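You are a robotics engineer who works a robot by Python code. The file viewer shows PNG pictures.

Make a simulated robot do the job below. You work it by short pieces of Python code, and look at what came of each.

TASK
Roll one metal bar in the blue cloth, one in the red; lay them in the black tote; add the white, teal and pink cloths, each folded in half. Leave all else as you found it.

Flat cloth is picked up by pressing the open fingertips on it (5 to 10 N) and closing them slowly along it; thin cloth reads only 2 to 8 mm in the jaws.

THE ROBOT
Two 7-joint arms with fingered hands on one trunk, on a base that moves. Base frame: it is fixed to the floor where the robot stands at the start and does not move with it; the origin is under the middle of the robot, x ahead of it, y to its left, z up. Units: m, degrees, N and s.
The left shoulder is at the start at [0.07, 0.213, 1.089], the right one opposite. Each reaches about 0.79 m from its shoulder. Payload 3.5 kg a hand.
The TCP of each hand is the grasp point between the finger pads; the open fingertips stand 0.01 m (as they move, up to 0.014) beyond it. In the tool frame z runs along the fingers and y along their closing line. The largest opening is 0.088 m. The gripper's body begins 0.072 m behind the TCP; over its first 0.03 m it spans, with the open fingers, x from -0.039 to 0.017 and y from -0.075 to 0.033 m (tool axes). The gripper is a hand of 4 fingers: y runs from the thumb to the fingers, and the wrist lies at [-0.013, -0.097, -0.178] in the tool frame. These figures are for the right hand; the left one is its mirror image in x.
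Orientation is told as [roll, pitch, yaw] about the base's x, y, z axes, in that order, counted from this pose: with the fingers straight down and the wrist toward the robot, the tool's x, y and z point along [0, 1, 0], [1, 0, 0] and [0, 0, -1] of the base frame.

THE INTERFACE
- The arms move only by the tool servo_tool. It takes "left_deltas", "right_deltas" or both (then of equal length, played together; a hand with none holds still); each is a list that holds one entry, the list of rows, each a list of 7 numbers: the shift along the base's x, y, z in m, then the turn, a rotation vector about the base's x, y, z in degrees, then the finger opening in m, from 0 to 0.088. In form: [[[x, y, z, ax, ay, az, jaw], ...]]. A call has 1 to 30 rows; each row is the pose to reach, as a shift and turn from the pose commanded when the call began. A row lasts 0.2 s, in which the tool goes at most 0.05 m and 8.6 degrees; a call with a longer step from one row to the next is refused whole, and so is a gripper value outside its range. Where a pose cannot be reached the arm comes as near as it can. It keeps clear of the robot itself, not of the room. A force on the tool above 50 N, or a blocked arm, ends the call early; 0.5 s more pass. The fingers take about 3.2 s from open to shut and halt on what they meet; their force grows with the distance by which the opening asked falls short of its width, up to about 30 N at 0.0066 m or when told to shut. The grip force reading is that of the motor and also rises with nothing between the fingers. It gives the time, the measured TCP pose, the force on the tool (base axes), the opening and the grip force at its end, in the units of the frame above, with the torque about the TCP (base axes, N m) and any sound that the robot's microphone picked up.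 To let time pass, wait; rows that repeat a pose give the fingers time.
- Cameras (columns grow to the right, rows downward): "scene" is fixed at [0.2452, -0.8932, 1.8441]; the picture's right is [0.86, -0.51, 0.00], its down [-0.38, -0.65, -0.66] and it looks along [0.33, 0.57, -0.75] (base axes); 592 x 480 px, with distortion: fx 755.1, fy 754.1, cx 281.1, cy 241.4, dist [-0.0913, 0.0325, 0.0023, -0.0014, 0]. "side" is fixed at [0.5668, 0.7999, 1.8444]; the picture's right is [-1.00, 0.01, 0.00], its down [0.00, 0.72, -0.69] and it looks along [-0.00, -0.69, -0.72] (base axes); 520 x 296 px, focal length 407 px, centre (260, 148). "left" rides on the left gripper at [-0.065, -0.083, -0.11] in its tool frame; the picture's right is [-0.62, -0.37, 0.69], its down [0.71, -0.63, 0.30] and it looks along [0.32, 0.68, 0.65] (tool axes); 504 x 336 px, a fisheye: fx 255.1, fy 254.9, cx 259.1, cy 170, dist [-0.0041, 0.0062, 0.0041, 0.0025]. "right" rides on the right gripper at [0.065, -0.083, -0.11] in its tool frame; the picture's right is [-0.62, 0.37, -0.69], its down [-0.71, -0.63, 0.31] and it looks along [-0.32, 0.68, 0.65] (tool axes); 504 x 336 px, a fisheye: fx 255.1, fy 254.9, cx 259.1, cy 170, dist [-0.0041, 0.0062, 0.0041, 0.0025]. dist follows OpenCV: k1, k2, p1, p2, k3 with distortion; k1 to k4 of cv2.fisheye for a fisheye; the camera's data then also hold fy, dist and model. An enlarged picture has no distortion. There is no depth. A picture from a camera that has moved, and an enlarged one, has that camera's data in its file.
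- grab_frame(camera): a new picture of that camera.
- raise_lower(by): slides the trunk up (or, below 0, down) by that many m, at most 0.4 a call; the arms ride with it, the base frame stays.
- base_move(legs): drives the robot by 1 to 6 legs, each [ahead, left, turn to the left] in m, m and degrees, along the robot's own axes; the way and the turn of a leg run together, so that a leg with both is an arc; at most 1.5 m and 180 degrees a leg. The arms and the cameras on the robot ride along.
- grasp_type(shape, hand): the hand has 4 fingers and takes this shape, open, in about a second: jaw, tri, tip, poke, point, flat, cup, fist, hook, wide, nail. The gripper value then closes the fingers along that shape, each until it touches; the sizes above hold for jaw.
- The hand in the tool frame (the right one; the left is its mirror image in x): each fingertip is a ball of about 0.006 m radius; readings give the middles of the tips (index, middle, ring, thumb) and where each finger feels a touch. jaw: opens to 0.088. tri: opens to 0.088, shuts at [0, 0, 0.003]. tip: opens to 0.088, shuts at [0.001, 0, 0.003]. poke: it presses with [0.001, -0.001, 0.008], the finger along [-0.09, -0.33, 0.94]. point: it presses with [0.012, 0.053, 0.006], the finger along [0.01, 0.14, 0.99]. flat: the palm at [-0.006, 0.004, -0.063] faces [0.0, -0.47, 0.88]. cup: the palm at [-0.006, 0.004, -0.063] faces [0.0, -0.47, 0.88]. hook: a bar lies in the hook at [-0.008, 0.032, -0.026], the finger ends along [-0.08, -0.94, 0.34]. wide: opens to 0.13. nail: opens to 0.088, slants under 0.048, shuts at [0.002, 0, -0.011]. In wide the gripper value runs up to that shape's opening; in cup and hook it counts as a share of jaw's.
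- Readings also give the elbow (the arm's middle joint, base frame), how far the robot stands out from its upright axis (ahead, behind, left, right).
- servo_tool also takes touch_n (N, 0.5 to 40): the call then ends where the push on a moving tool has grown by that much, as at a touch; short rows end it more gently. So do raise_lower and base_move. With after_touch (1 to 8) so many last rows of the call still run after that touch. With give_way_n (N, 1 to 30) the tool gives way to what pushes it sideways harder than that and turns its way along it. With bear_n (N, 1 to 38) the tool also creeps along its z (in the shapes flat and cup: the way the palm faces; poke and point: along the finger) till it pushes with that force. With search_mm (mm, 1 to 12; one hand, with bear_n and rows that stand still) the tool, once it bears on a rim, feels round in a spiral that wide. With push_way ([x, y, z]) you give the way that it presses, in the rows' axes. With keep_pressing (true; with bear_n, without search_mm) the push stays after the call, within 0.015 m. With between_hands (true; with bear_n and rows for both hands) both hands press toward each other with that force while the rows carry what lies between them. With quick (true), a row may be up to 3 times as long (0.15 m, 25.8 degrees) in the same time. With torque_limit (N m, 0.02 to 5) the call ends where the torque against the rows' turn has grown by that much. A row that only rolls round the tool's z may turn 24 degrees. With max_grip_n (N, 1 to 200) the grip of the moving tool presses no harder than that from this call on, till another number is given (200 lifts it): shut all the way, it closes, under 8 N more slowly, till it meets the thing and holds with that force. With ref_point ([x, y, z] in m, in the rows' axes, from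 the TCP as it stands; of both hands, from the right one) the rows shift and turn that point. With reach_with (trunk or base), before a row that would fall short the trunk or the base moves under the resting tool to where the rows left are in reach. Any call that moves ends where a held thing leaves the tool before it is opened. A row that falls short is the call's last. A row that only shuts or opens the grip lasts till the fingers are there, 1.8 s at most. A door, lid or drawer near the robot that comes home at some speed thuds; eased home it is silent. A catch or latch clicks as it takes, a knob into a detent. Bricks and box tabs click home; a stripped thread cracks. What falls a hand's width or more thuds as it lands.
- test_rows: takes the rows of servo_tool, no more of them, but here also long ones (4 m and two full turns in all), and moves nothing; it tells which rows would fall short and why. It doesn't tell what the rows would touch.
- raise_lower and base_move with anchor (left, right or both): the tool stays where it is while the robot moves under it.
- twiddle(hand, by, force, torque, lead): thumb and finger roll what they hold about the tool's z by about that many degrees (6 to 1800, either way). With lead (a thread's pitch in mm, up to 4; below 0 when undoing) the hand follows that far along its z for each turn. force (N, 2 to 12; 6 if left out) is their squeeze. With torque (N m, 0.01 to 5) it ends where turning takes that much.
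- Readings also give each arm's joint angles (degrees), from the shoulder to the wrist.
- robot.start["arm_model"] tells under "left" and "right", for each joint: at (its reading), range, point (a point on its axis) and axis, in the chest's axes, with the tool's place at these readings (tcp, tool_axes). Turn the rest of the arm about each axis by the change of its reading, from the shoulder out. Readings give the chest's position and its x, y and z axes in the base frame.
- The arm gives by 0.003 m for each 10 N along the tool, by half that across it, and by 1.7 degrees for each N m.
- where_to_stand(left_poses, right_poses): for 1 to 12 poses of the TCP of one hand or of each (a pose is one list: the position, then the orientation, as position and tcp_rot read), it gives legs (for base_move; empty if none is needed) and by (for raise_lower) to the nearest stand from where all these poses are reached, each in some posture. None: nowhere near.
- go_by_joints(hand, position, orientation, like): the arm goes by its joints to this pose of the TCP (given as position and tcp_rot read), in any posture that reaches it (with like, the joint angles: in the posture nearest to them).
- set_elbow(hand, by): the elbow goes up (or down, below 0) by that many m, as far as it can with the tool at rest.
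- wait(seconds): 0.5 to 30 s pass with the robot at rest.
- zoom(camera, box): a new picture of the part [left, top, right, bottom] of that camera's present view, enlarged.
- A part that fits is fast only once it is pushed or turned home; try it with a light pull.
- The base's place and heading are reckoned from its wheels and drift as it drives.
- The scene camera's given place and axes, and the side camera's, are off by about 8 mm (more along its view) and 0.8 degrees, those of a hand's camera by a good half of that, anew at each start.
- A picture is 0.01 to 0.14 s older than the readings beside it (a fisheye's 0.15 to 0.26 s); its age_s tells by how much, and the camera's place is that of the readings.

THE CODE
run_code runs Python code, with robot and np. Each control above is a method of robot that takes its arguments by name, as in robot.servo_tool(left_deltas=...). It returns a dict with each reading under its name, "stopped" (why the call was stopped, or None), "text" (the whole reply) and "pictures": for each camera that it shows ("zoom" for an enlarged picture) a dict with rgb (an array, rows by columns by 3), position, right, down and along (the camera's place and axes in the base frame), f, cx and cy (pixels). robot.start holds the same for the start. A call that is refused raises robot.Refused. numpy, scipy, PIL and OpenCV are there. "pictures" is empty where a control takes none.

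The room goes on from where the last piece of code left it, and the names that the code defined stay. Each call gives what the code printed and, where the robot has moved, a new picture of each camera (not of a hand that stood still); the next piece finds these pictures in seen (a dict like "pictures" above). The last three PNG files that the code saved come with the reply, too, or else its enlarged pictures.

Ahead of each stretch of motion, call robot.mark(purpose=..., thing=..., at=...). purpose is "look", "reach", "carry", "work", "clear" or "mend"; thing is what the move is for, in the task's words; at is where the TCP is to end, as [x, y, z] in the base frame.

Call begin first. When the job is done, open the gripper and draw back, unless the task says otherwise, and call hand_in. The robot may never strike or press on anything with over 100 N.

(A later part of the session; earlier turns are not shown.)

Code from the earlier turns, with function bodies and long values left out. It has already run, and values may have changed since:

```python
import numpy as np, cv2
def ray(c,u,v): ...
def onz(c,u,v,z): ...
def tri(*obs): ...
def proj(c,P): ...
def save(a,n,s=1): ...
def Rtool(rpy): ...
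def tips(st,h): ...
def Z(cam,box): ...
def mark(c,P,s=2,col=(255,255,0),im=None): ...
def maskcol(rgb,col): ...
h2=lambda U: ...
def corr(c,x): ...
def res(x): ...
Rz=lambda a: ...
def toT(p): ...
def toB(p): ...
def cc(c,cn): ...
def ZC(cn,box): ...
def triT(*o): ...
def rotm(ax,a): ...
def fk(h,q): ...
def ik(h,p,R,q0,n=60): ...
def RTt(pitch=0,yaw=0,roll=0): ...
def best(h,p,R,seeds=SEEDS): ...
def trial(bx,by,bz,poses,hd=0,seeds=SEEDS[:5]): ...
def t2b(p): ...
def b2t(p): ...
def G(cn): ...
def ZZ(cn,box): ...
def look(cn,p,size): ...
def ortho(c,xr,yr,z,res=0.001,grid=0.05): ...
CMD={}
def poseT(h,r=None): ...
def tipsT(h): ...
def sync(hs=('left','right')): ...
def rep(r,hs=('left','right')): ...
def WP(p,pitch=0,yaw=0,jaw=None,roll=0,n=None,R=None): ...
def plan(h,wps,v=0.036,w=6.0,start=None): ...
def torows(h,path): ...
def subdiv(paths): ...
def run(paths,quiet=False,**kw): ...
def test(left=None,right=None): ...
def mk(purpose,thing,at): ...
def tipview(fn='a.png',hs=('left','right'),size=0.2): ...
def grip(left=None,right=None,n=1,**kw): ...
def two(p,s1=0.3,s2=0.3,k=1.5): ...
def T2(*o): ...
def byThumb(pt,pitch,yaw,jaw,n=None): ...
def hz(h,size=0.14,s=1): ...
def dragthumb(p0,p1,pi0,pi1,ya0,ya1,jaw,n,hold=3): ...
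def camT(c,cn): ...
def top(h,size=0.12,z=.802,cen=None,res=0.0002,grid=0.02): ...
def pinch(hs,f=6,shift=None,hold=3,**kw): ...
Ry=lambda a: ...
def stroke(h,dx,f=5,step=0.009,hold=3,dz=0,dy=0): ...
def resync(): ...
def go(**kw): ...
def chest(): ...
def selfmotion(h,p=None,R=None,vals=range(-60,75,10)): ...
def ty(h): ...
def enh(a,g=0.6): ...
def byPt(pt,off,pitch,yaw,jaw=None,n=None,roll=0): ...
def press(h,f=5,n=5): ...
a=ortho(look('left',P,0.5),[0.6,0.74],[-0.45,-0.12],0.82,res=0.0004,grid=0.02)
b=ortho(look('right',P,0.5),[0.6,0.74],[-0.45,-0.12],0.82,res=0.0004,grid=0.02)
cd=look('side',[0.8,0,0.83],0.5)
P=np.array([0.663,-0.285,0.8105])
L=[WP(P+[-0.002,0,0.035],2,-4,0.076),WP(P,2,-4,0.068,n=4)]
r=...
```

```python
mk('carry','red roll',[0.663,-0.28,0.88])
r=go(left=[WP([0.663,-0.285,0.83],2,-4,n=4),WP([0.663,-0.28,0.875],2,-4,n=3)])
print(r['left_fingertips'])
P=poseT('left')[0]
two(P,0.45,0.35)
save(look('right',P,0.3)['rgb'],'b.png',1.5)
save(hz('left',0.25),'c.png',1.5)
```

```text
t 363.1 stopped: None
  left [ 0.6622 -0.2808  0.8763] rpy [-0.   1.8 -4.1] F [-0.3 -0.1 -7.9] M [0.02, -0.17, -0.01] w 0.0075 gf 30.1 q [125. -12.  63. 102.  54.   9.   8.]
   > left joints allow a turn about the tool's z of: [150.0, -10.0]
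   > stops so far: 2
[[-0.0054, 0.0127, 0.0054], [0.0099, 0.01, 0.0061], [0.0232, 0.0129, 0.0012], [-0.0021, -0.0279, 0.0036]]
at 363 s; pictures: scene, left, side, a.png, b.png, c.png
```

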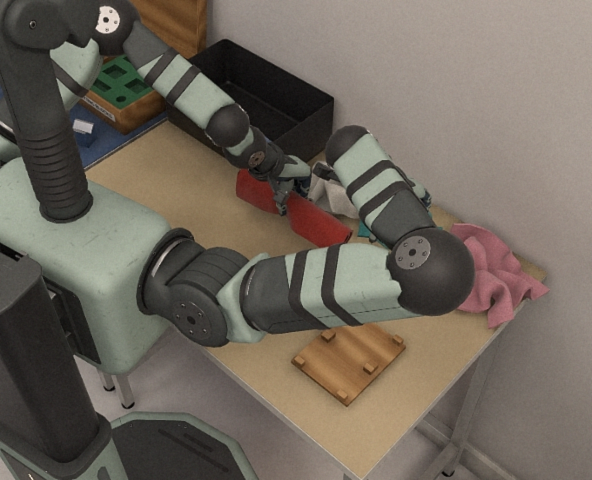

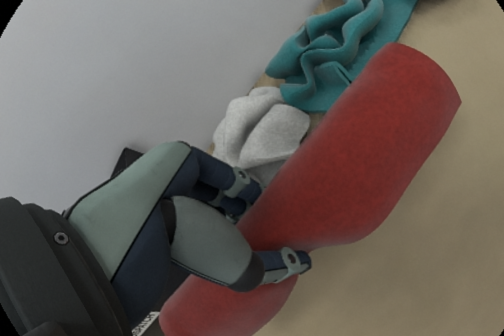

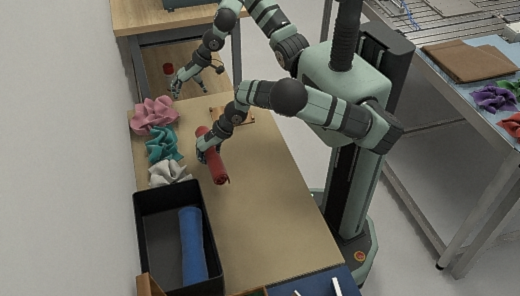

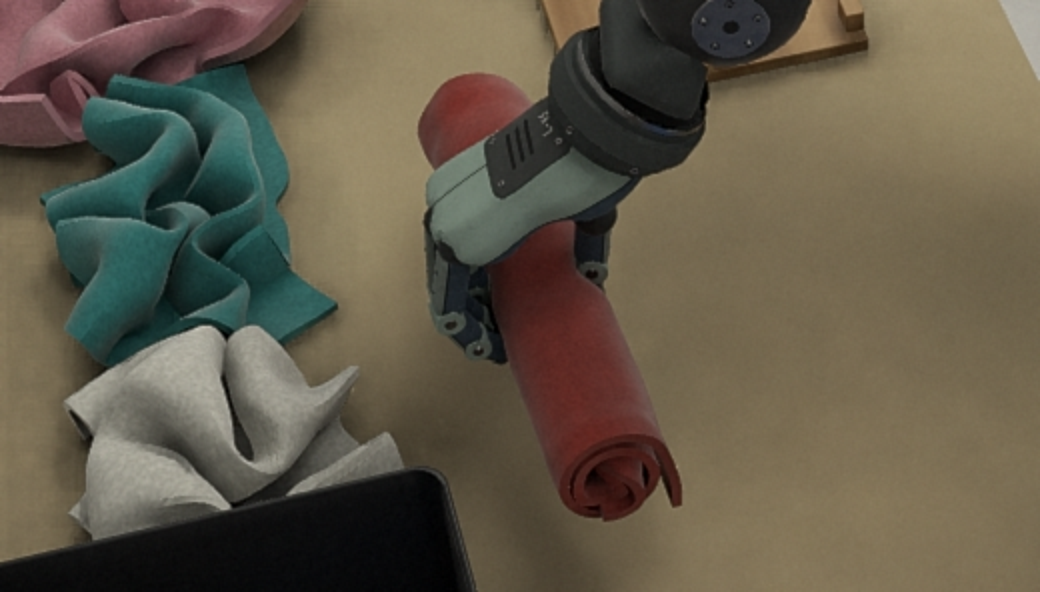

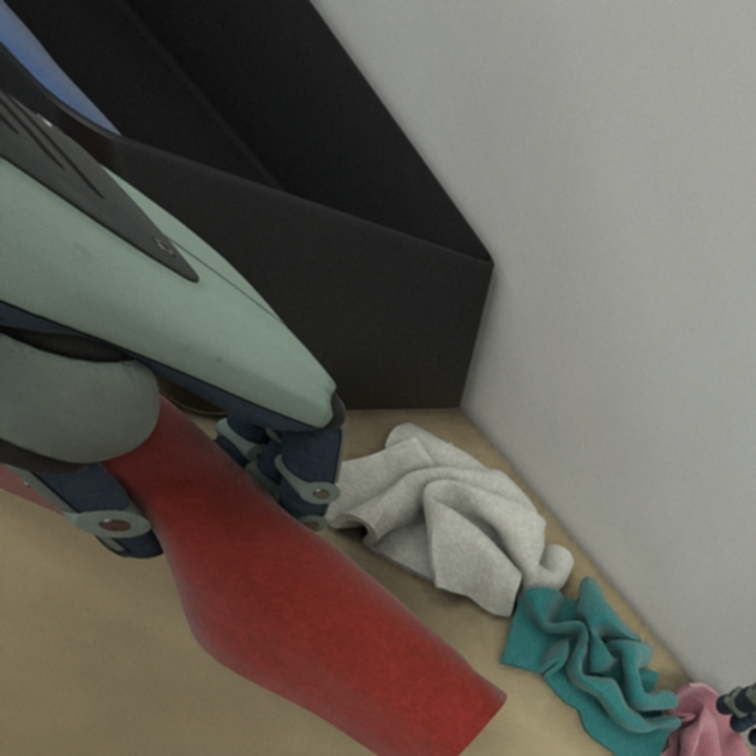

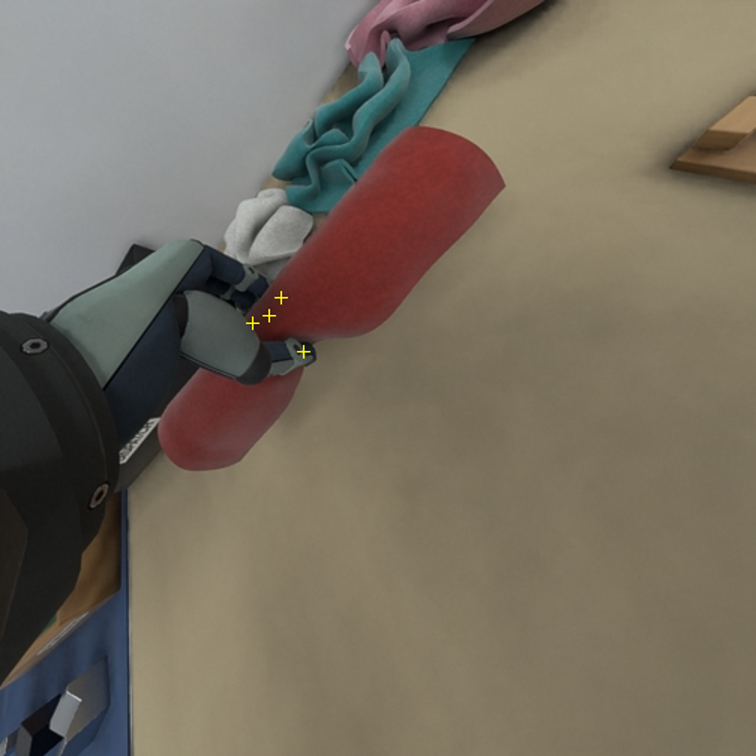

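```python
mk('carry','red roll',[0.842,-0.01,0.93])
L=[WP([0.665,-0.255,0.955],2,-6),WP([0.72,-0.14,0.985],3,-10),WP([0.82,-0.025,0.98],4,-13),WP([0.84,-0.008,0.95],4,-13,n=3)]
test(L+[WP([0.842,-0.008,0.815],4,-13)])
r=go(left=L,v=0.03)
print(r['left_fingertips'])
P=poseT('left')[0]
cs=look('scene',P,0.4);cd=look('side',P+[0,0.02,0],0.5)
save(mark(cs,tipsT('left'),s=1.5),'a.png');save(mark(cd,tipsT('left'),s=2),'b.png')
a=ortho(cd,[0.76,0.92],[-0.18,0.18],P[2]+0.006,res=0.0005,grid=0.02);b=ortho(cs,[0.76,0.92],[-0.18,0.18],P[2]+0.006,res=0.0005,grid=0.02)
save(np.vstack([a,b]),'c.png',1.3)
```

```text
test 19 rows: every row is in reach
left fingertips at the last pose, as now bent (base frame): [[0.822, 0.226, 0.809], [0.818, 0.242, 0.809], [0.82, 0.255, 0.814], [0.781, 0.228, 0.815]]
t 367.8 stopped: None
  left [ 0.8398 -0.008   0.9509] rpy [  0.    4.  -13.1] F [-0.1 -0.8 -7.8] M [0.09, -0.11, 0.05] w 0.0074 gf 30.2 q [119.  13.  45.  59.  35. -27. -52.]
   > left joints allow a turn about the tool's z of: [40.0, -60.0]
   > stops so far: 2
[[-0.0054, 0.0127, 0.0054], [0.0096, 0.0089, 0.0061], [0.0232, 0.0129, 0.0012], [-0.0045, -0.028, 0.0031]]
at 369 s; pictures: scene, left, side, a.png, b.png, c.png
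```

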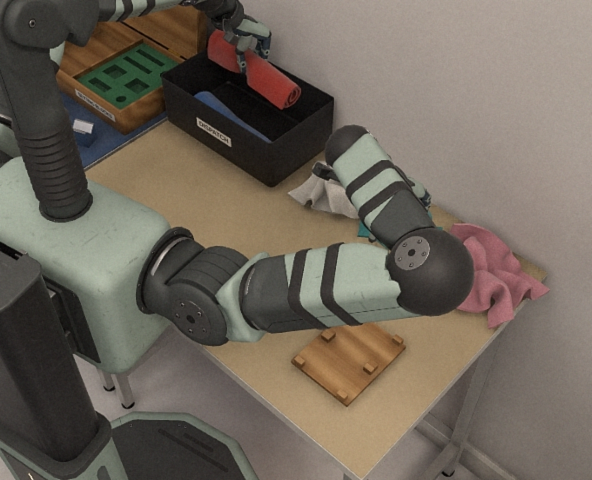

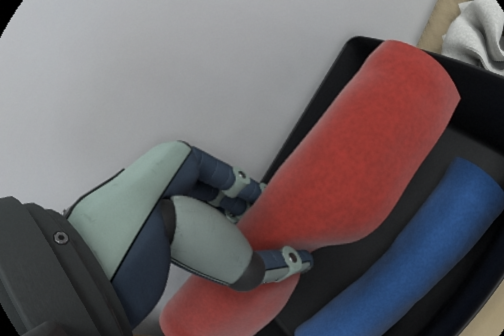

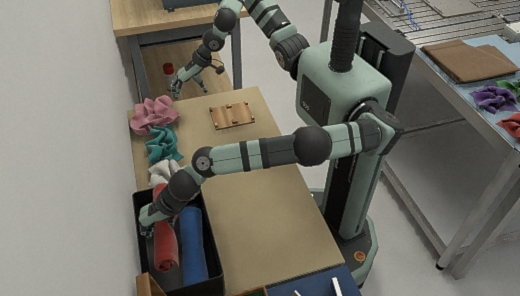

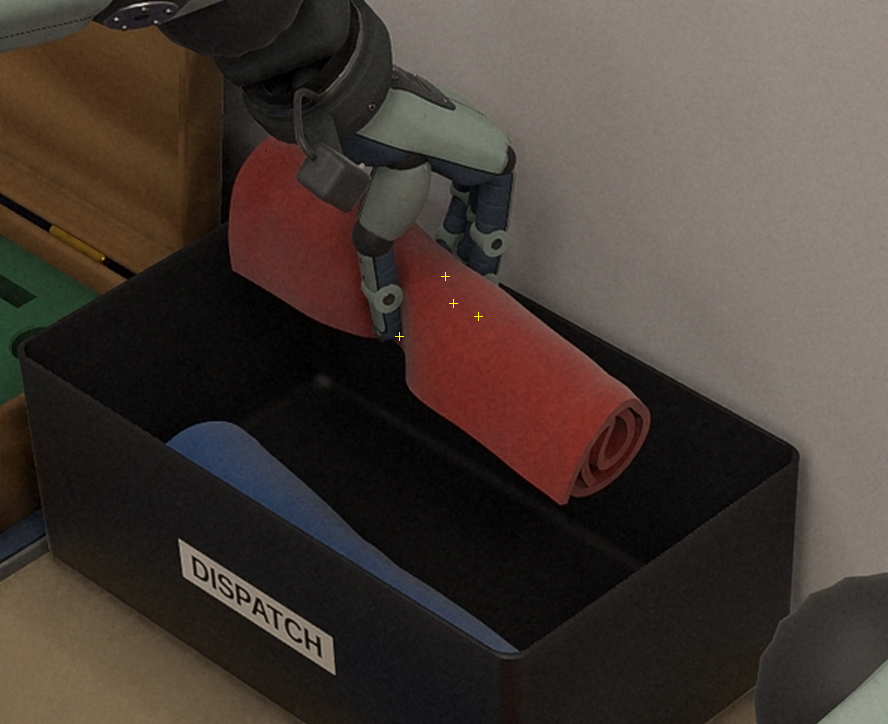

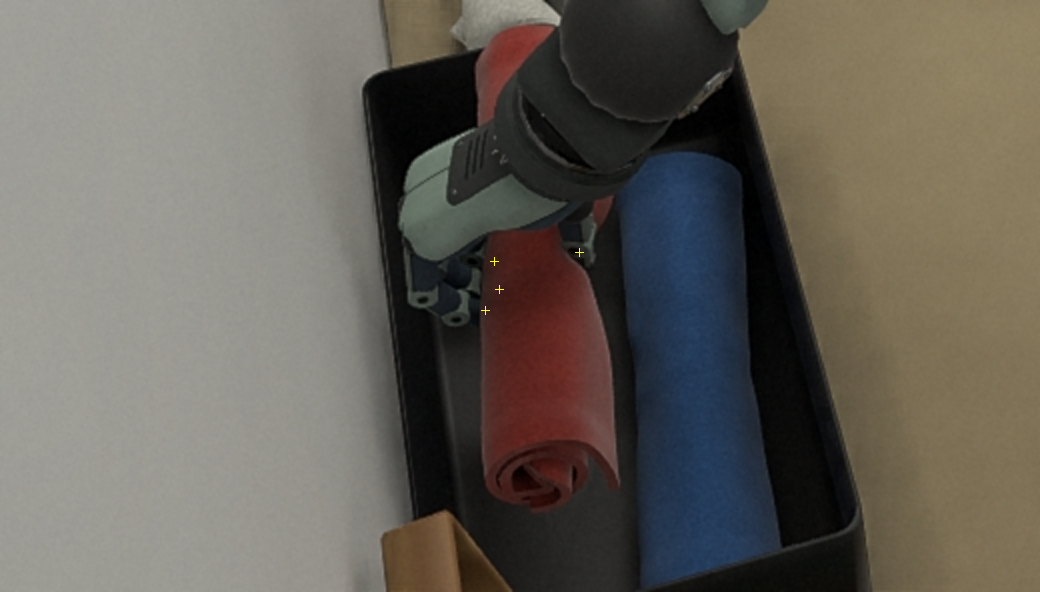

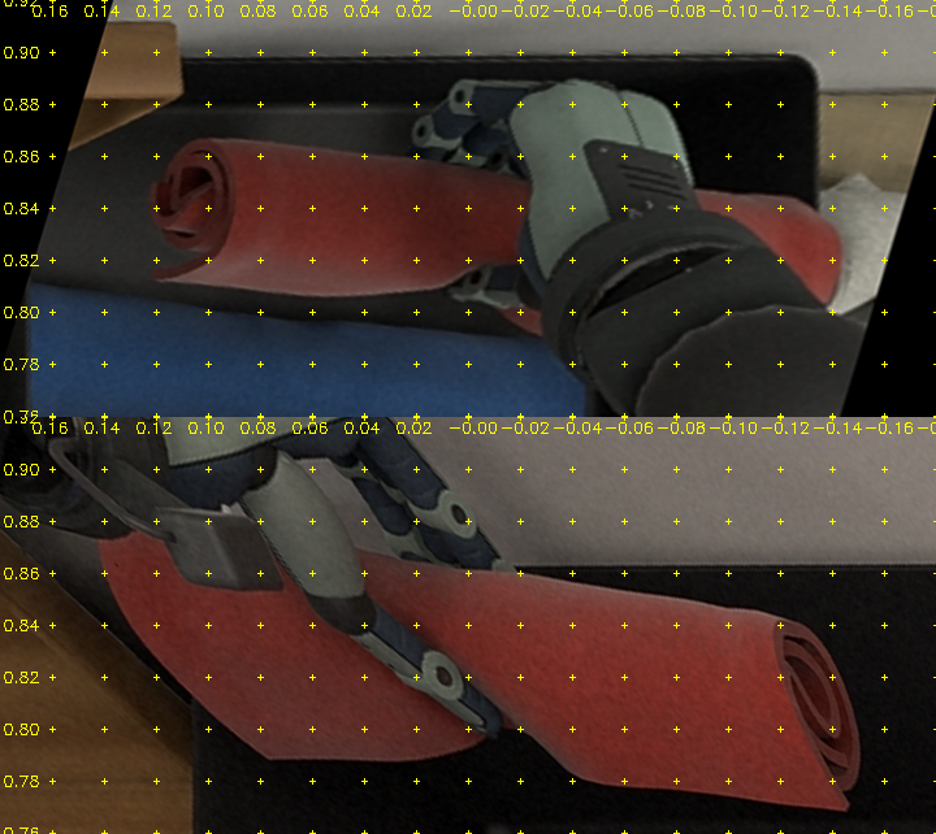

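```python
mk('carry','red roll',[0.84,-0.004,0.815])
r=go(left=[WP([0.8455,-0.004,0.90],3,-10,n=3),WP([0.8465,-0.004,0.845],3,-9,n=3)])
r=go(left=[WP([0.846,-0.004,0.83],3,-9,n=3),WP([0.839,-0.004,0.818],3,-9,n=3),WP([0.837,-0.004,0.811],3,-9,n=3)],touch_n=6)
P=poseT('left')[0]
two(P+[-0.02,0,0.02],0.5,0.45)
save(hz('left',0.25),'c.png',1.5)
```

```text
t 371.0 stopped: None
  left [ 0.8462 -0.0046  0.8453] rpy [-0.1  3.  -9.1] F [-0.5 -0.5 -8.2] M [0.06, -0.19, 0.03] w 0.0074 gf 30.0 q [106.  14.  47.  59.  31. -14. -51.]
   > left joints allow a turn about the tool's z of: [40.0, -60.0]
   > stops so far: 2
t 373.9 stopped: stopped in row 9 (left hand): the force on the tool changed by as much as was asked; the commanded pose now lies on the row's line, as far along as the tool got
  left [ 0.8371 -0.0042  0.816 ] rpy [-0.2  3.1 -9.1] F [ 0.5 -0.3 -4.9] M [0.02, -0.19, 0.01] w 0.0074 gf 30.3 q [104.  15.  46.  62.  29. -11. -51.]
   > left joints allow a turn about the tool's z of: [40.0, -60.0]
   > stops so far: 2
   > stopped in row 9 (left hand): the force on the tool changed by as much as was asked; the commanded pose now lies on the row's line, as far along as the tool got
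at 376 s; pictures: scene, left, side, a.png, b.png, c.png
```

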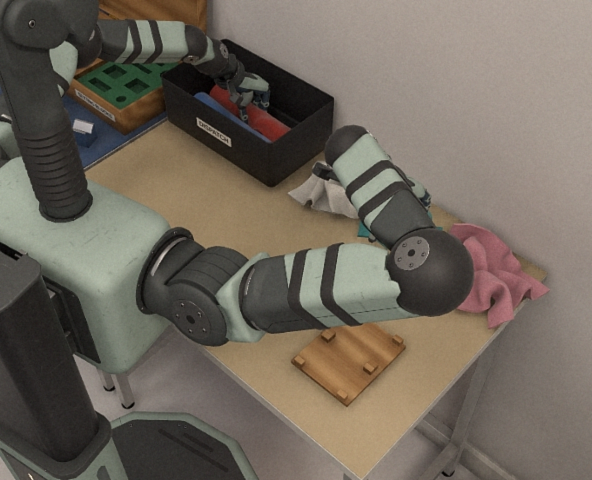

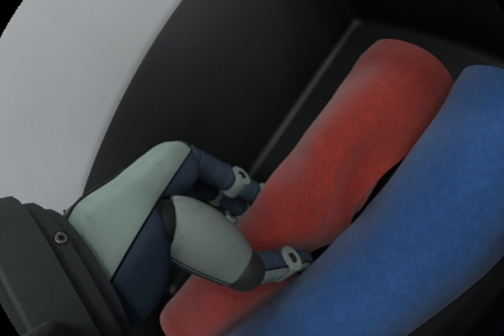

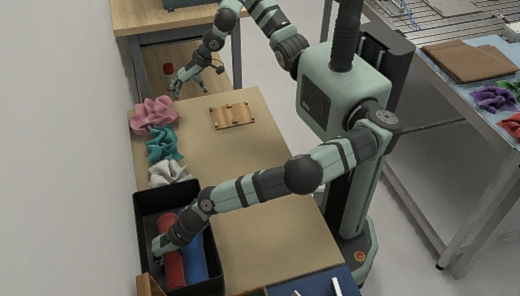

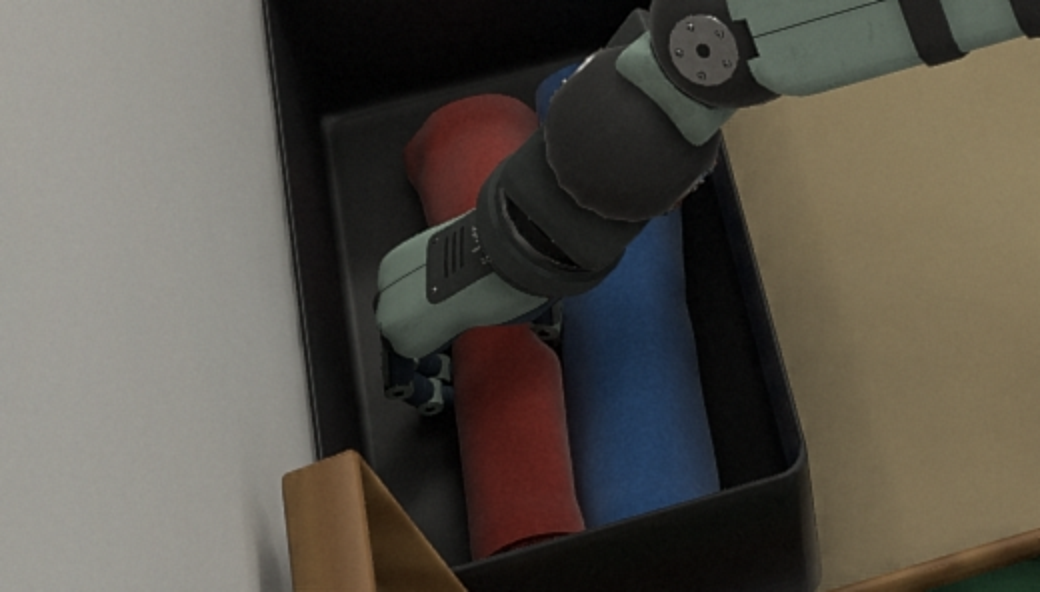

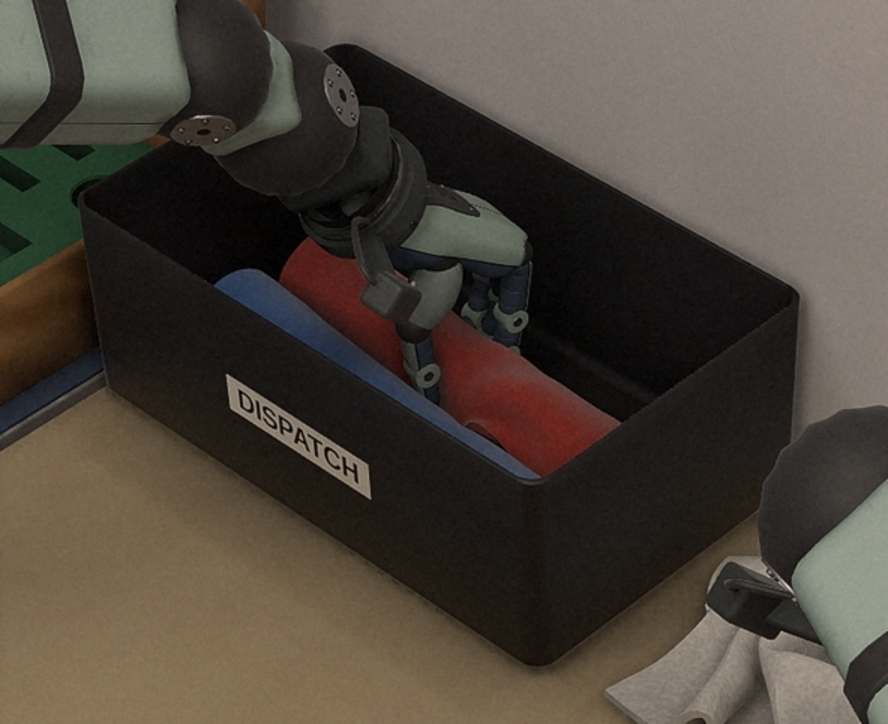

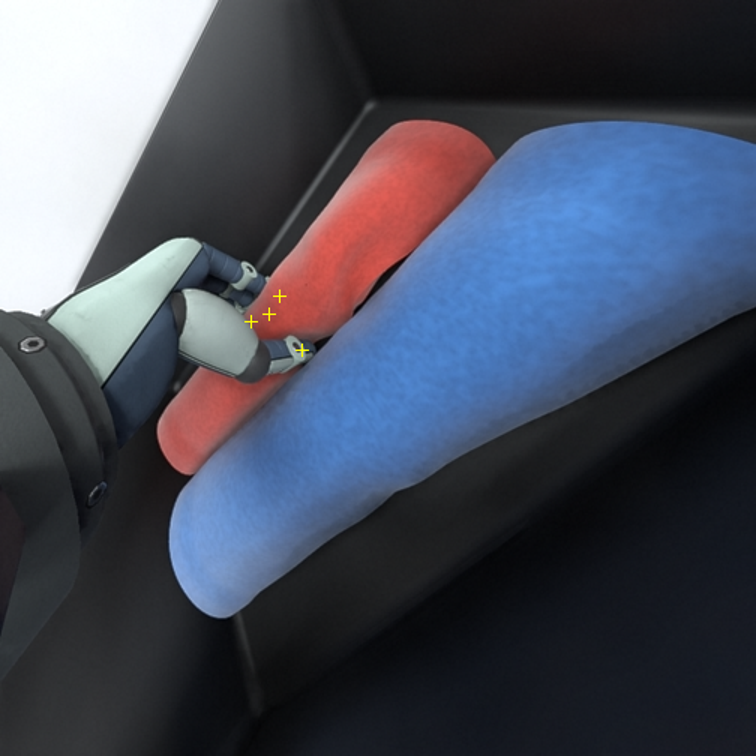

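```python
mk('clear','red roll',[0.83,-0.02,0.96])
sync(['left']);CMD['left'][2]=0.0074
r=go(left=[WP([0.837,-0.004,0.815],3,-9,0.03,n=4),WP([0.8375,-0.004,0.817],3,-9,0.053,n=5)])
print(r['left_fingertips'])
r=go(left=[WP([0.8375,-0.004,0.85],3,-9,0.056,n=4),WP([0.825,-0.02,0.96],3,-9,0.056,n=4)])
P=np.array([0.8,0,0.83])
two(P,0.5,0.45)
save(np.clip(look('left',P,0.4)['rgb']*1.5,0,255),'c.png',1.5)
```

```text
t 380.2 stopped: None
  left [ 0.8371 -0.0037  0.8161] rpy [ 0.2  2.8 -8.6] F [-0.3  0.2 -0.2] M [0.04, -0.12, 0.0] w 0.0534 gf 0.1 q [104.  15.  46.  62.  29. -10. -50.]
   > left joints allow a turn about the tool's z of: [40.0, -50.0]
   > stops so far: 2
[[-0.0048, 0.033, 0.0037], [0.0093, 0.032, 0.004], [0.0221, 0.0331, 0.0002], [0.0, -0.033, 0.002]]
t 382.4 stopped: None
  left [ 0.8255 -0.0194  0.9588] rpy [ 0.3  2.9 -8.5] F [-0.4 -0.6  0. ] M [0.1, -0.04, 0.04] w 0.0577 gf 0.0 q [122.  15.  48.  68.  39. -20. -46.]
   > left joints allow a turn about the tool's z of: [60.0, -60.0]
   > stops so far: 2
at 382 s; pictures: scene, left, side, a.png, b.png, c.png
```

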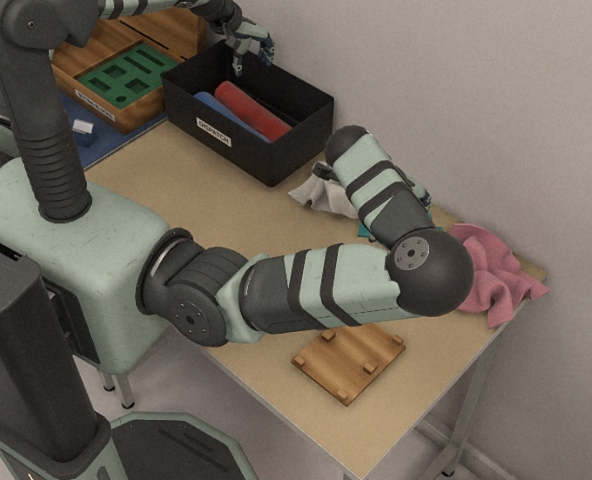

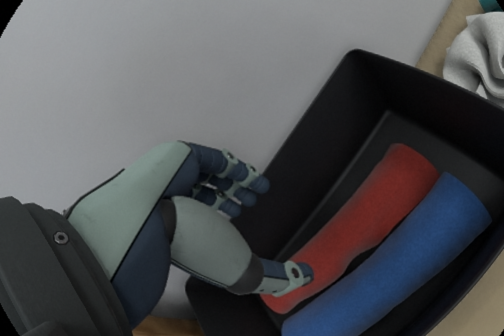

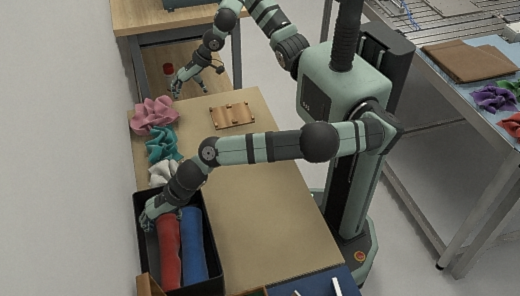

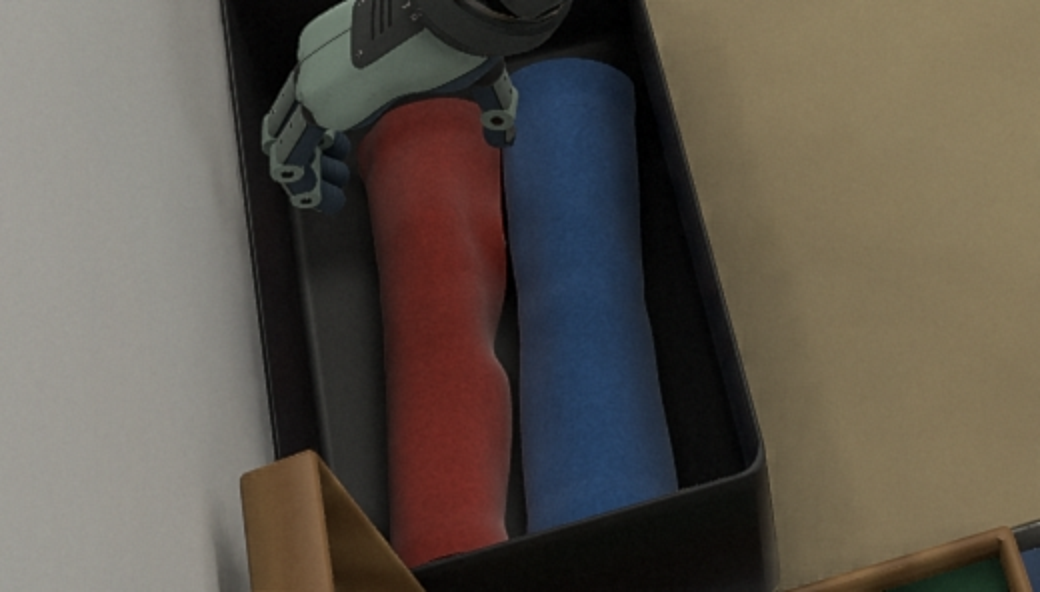

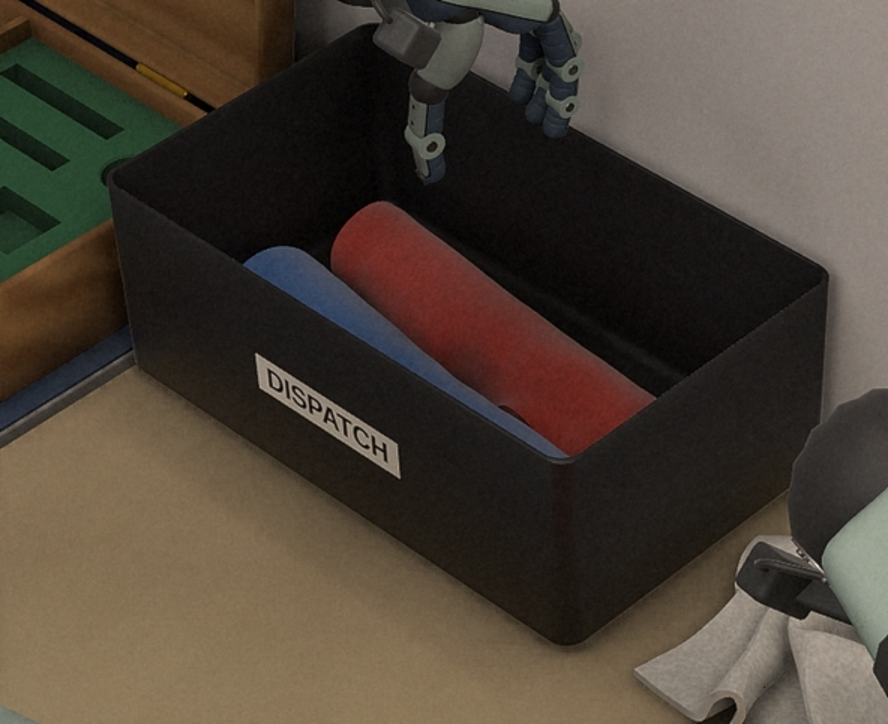

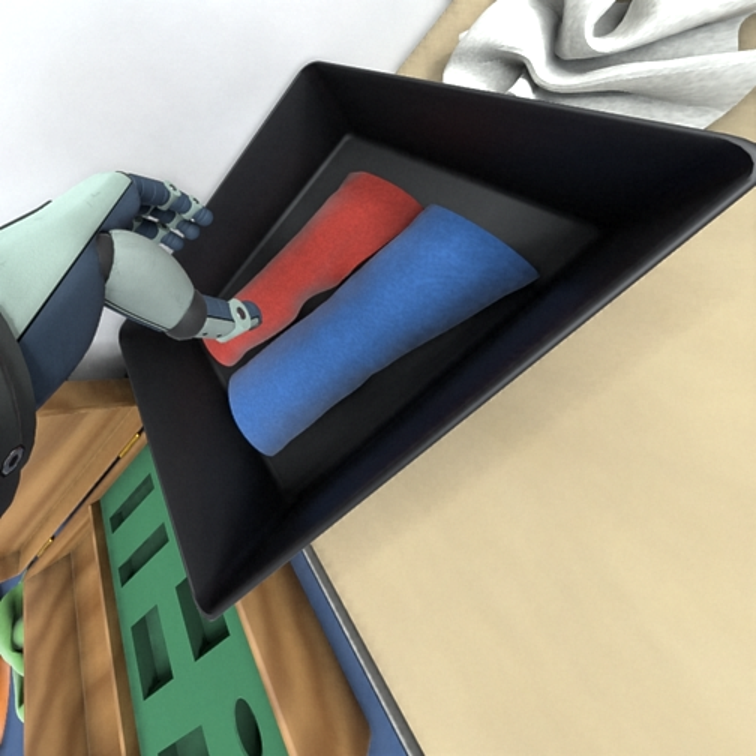

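```python
Pw=np.array([0.80,-0.265,0.82])
c1=look('right',Pw,0.3);c2=look('side',Pw,0.3);c3=look('left',Pw,0.3)
save(c1['rgb'],'a.png',2);save(c2['rgb'],'b.png',2);save(c3['rgb'],'c.png',2)
```

```text
at 382 s; pictures: a.png, b.png, c.png
```

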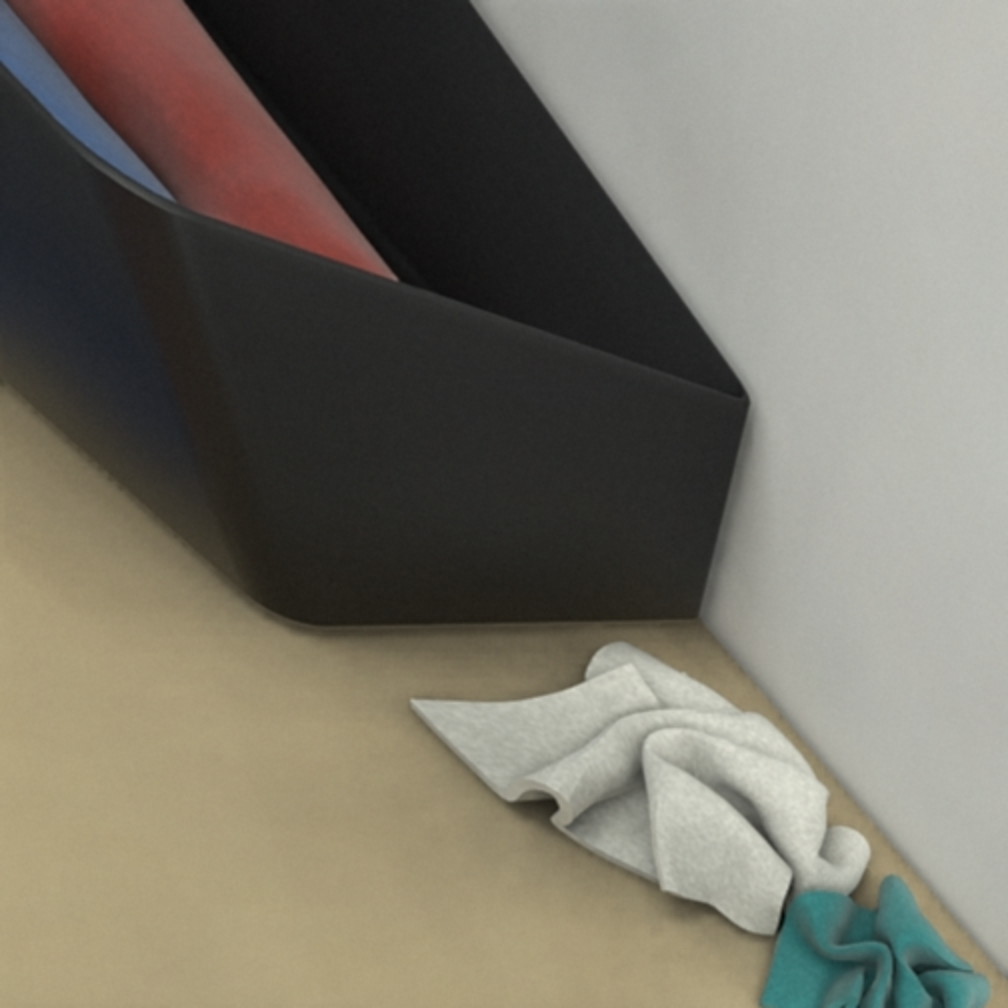

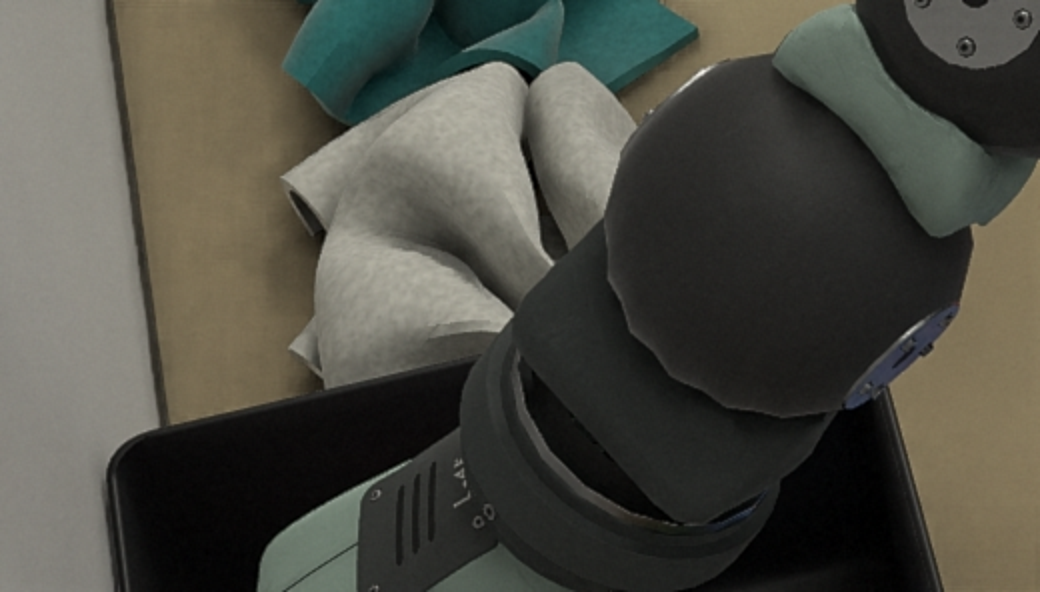

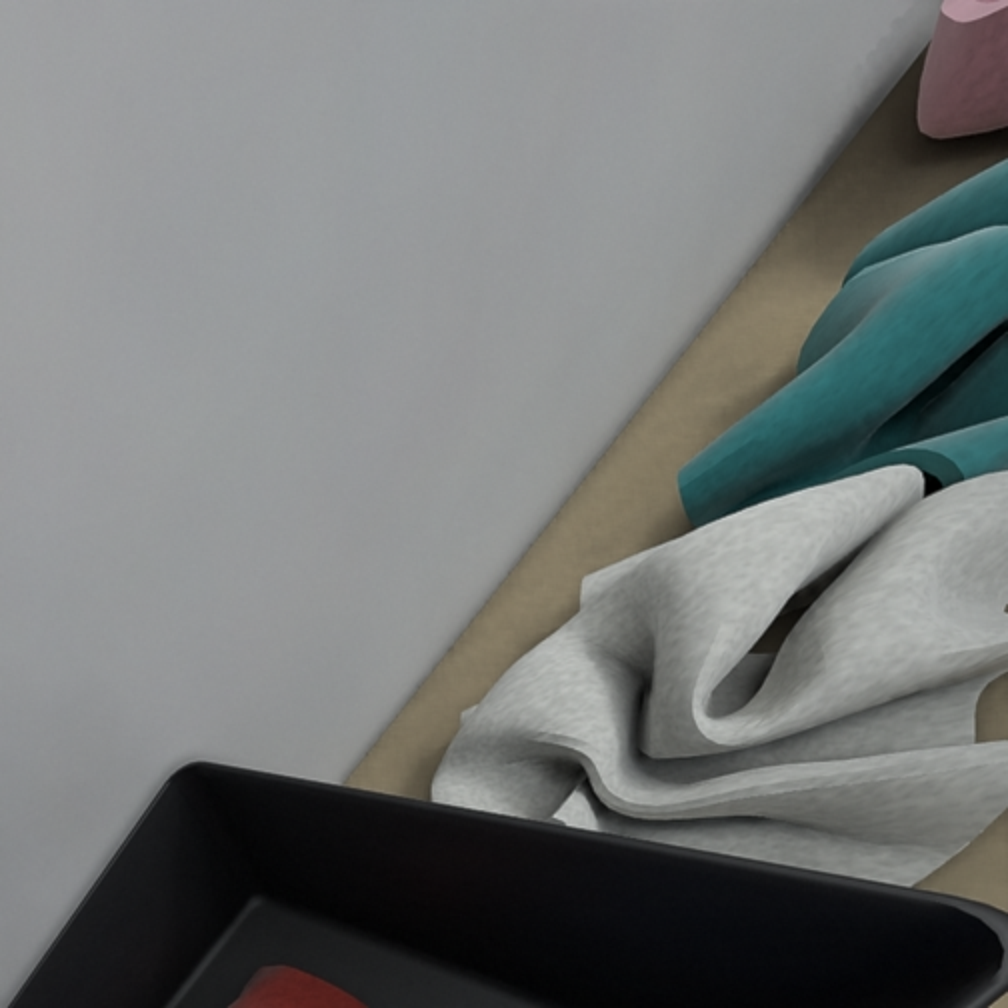

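```python
mk('reach','white cloth',[0.752,-0.22,0.875])
L=[WP([0.775,-0.19,0.965],2,-5,0.052,roll=2),WP([0.752,-0.222,0.93],0,-3,0.05,roll=3,n=2),WP([0.75,-0.222,0.875],-1,-3,0.05,roll=3,n=2)]
test(L)
r=go(left=L)
Pw=np.array([0.785,-0.265,0.815])
c1=look('right',Pw,0.2);c3=look('left',Pw,0.2);c2=look('side',Pw,0.3)
save(c1['rgb'],'a.png',2);save(c2['rgb'],'b.png',2);save(mark(c3,tipsT('left')),'c.png',1)
```

```text
test 9 rows: every row is in reach
left fingertips at the last pose, as now bent (base frame): [[0.817, 0.004, 0.871], [0.813, 0.017, 0.872], [0.81, 0.031, 0.876], [0.748, -0.008, 0.871]]
t 385.0 stopped: None
  left [ 0.7499 -0.2221  0.8739] rpy [ 3.2 -1.  -2.9] F [-0.2 -0.2 -0.3] M [0.03, -0.05, 0.01] w 0.0504 gf 0.0 q [118.  -6.  57.  88.  51.   9. -10.]
   > left joints allow a turn about the tool's z of: [120.0, -30.0]
   > stops so far: 2
at 385 s; pictures: scene, left, side, a.png, b.png, c.png
```

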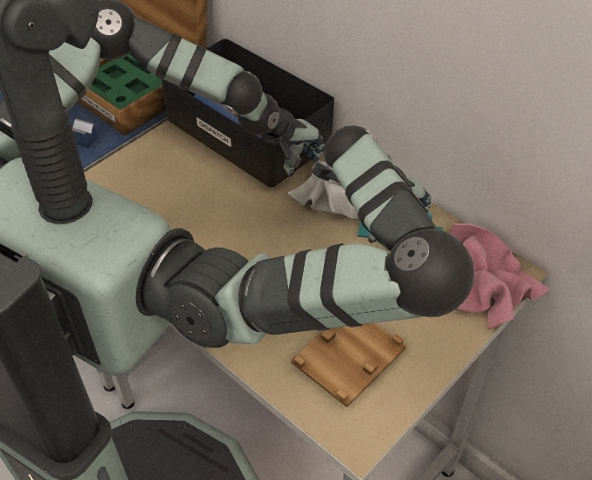

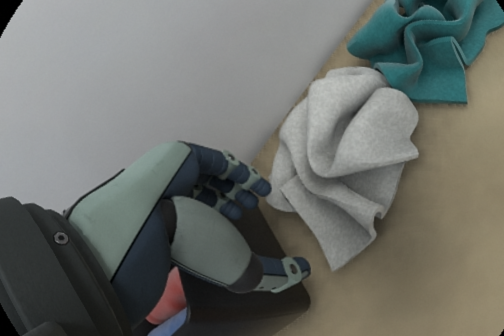

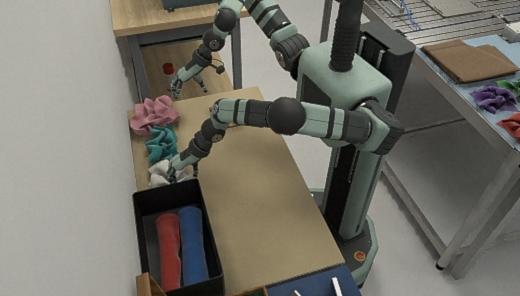

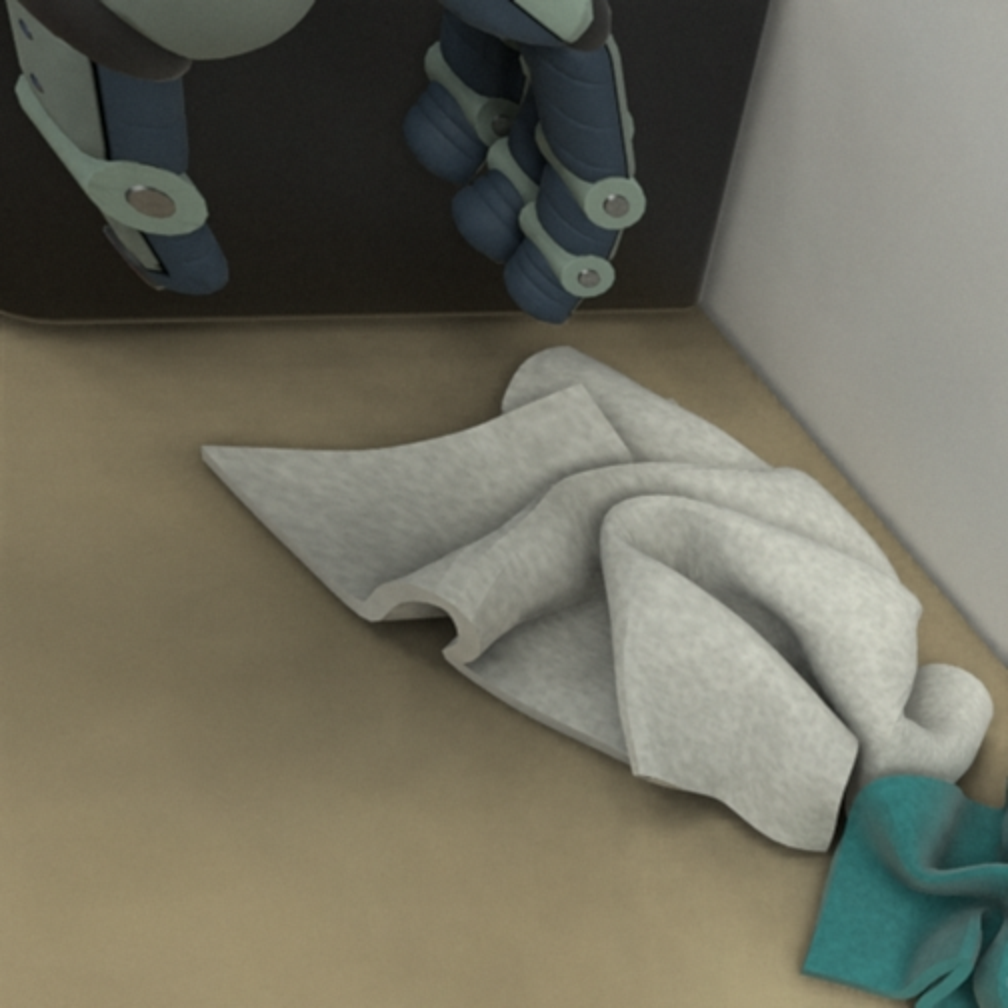

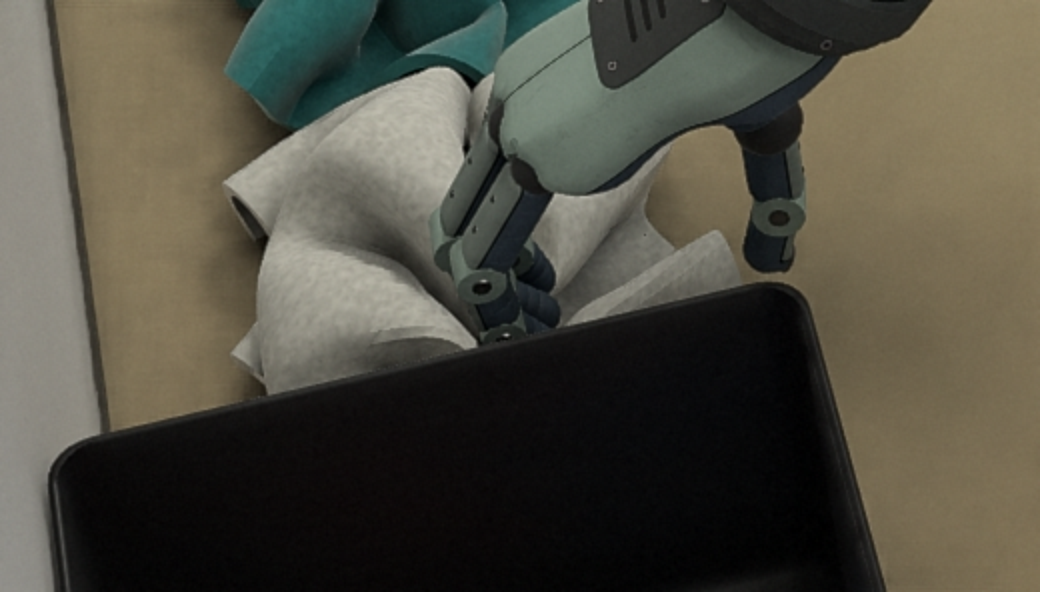

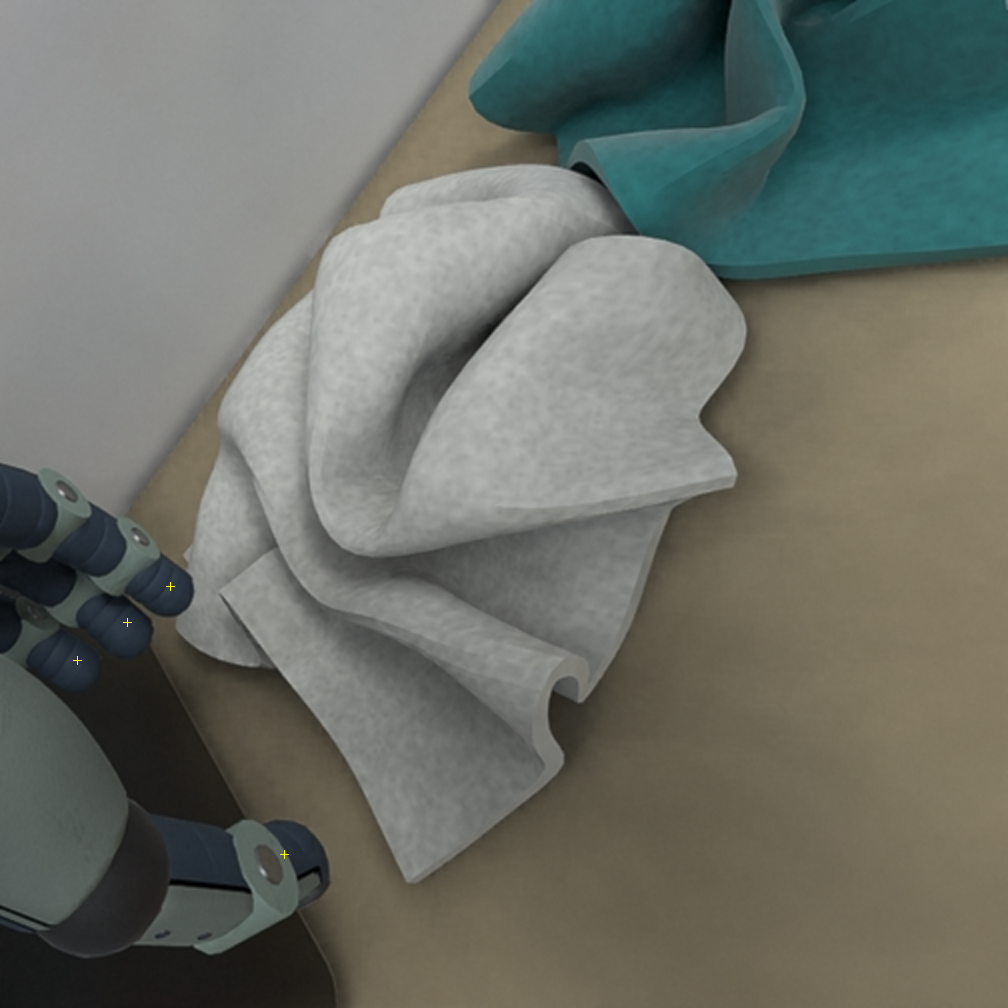

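```python
for nm,a,b in [('A',(204,449),(410,880)),('kink',(582,385),(222,595)),('ridge0',(370,615),(562,762)),('ridgetop',(428,590),(572,657)),('pleat',(635,772),(735,482)),('valley',(445,652),(583,698))]:
    print(nm,T2((c1,)+a,(c3,)+b))
print(onz(c3,h2(410),h2(880),0.802),onz(c1,h2(204),h2(449),0.802))
print(onz(c3,h2(562),h2(765),0.802),onz(c3,h2(345),h2(760),0.803))
save(ortho(c3,[0.70,0.88],[-0.36,-0.16],0.802,res=0.00025,grid=0.02),'a.png')
save(ortho(c1,[0.70,0.88],[-0.36,-0.16],0.802,res=0.00025,grid=0.02),'b.png')
```

```text
A (array([ 0.7189, -0.2151,  0.8269]), [0.0004, 0.0004])
kink (array([ 0.795 , -0.2225,  0.8436]), [0.0036, 0.0036])
ridge0 (array([ 0.7196, -0.2513,  0.8187]), [0.0006, 0.0006])
ridgetop (array([ 0.7153, -0.2722,  0.8567]), [0.0004, 0.0004])
pleat (array([ 0.7333, -0.3082,  0.8242]), [0.0025, 0.0025])
valley (array([ 0.7266, -0.2622,  0.8162]), [0.001, 0.001])
[ 0.72877063 -0.2030002   0.802     ] [ 0.73049864 -0.19581489  0.802     ]
[ 0.72450007 -0.24673553  0.802     ] [ 0.75987359 -0.20732236  0.803     ]
at 385 s; pictures: a.png, b.png
```

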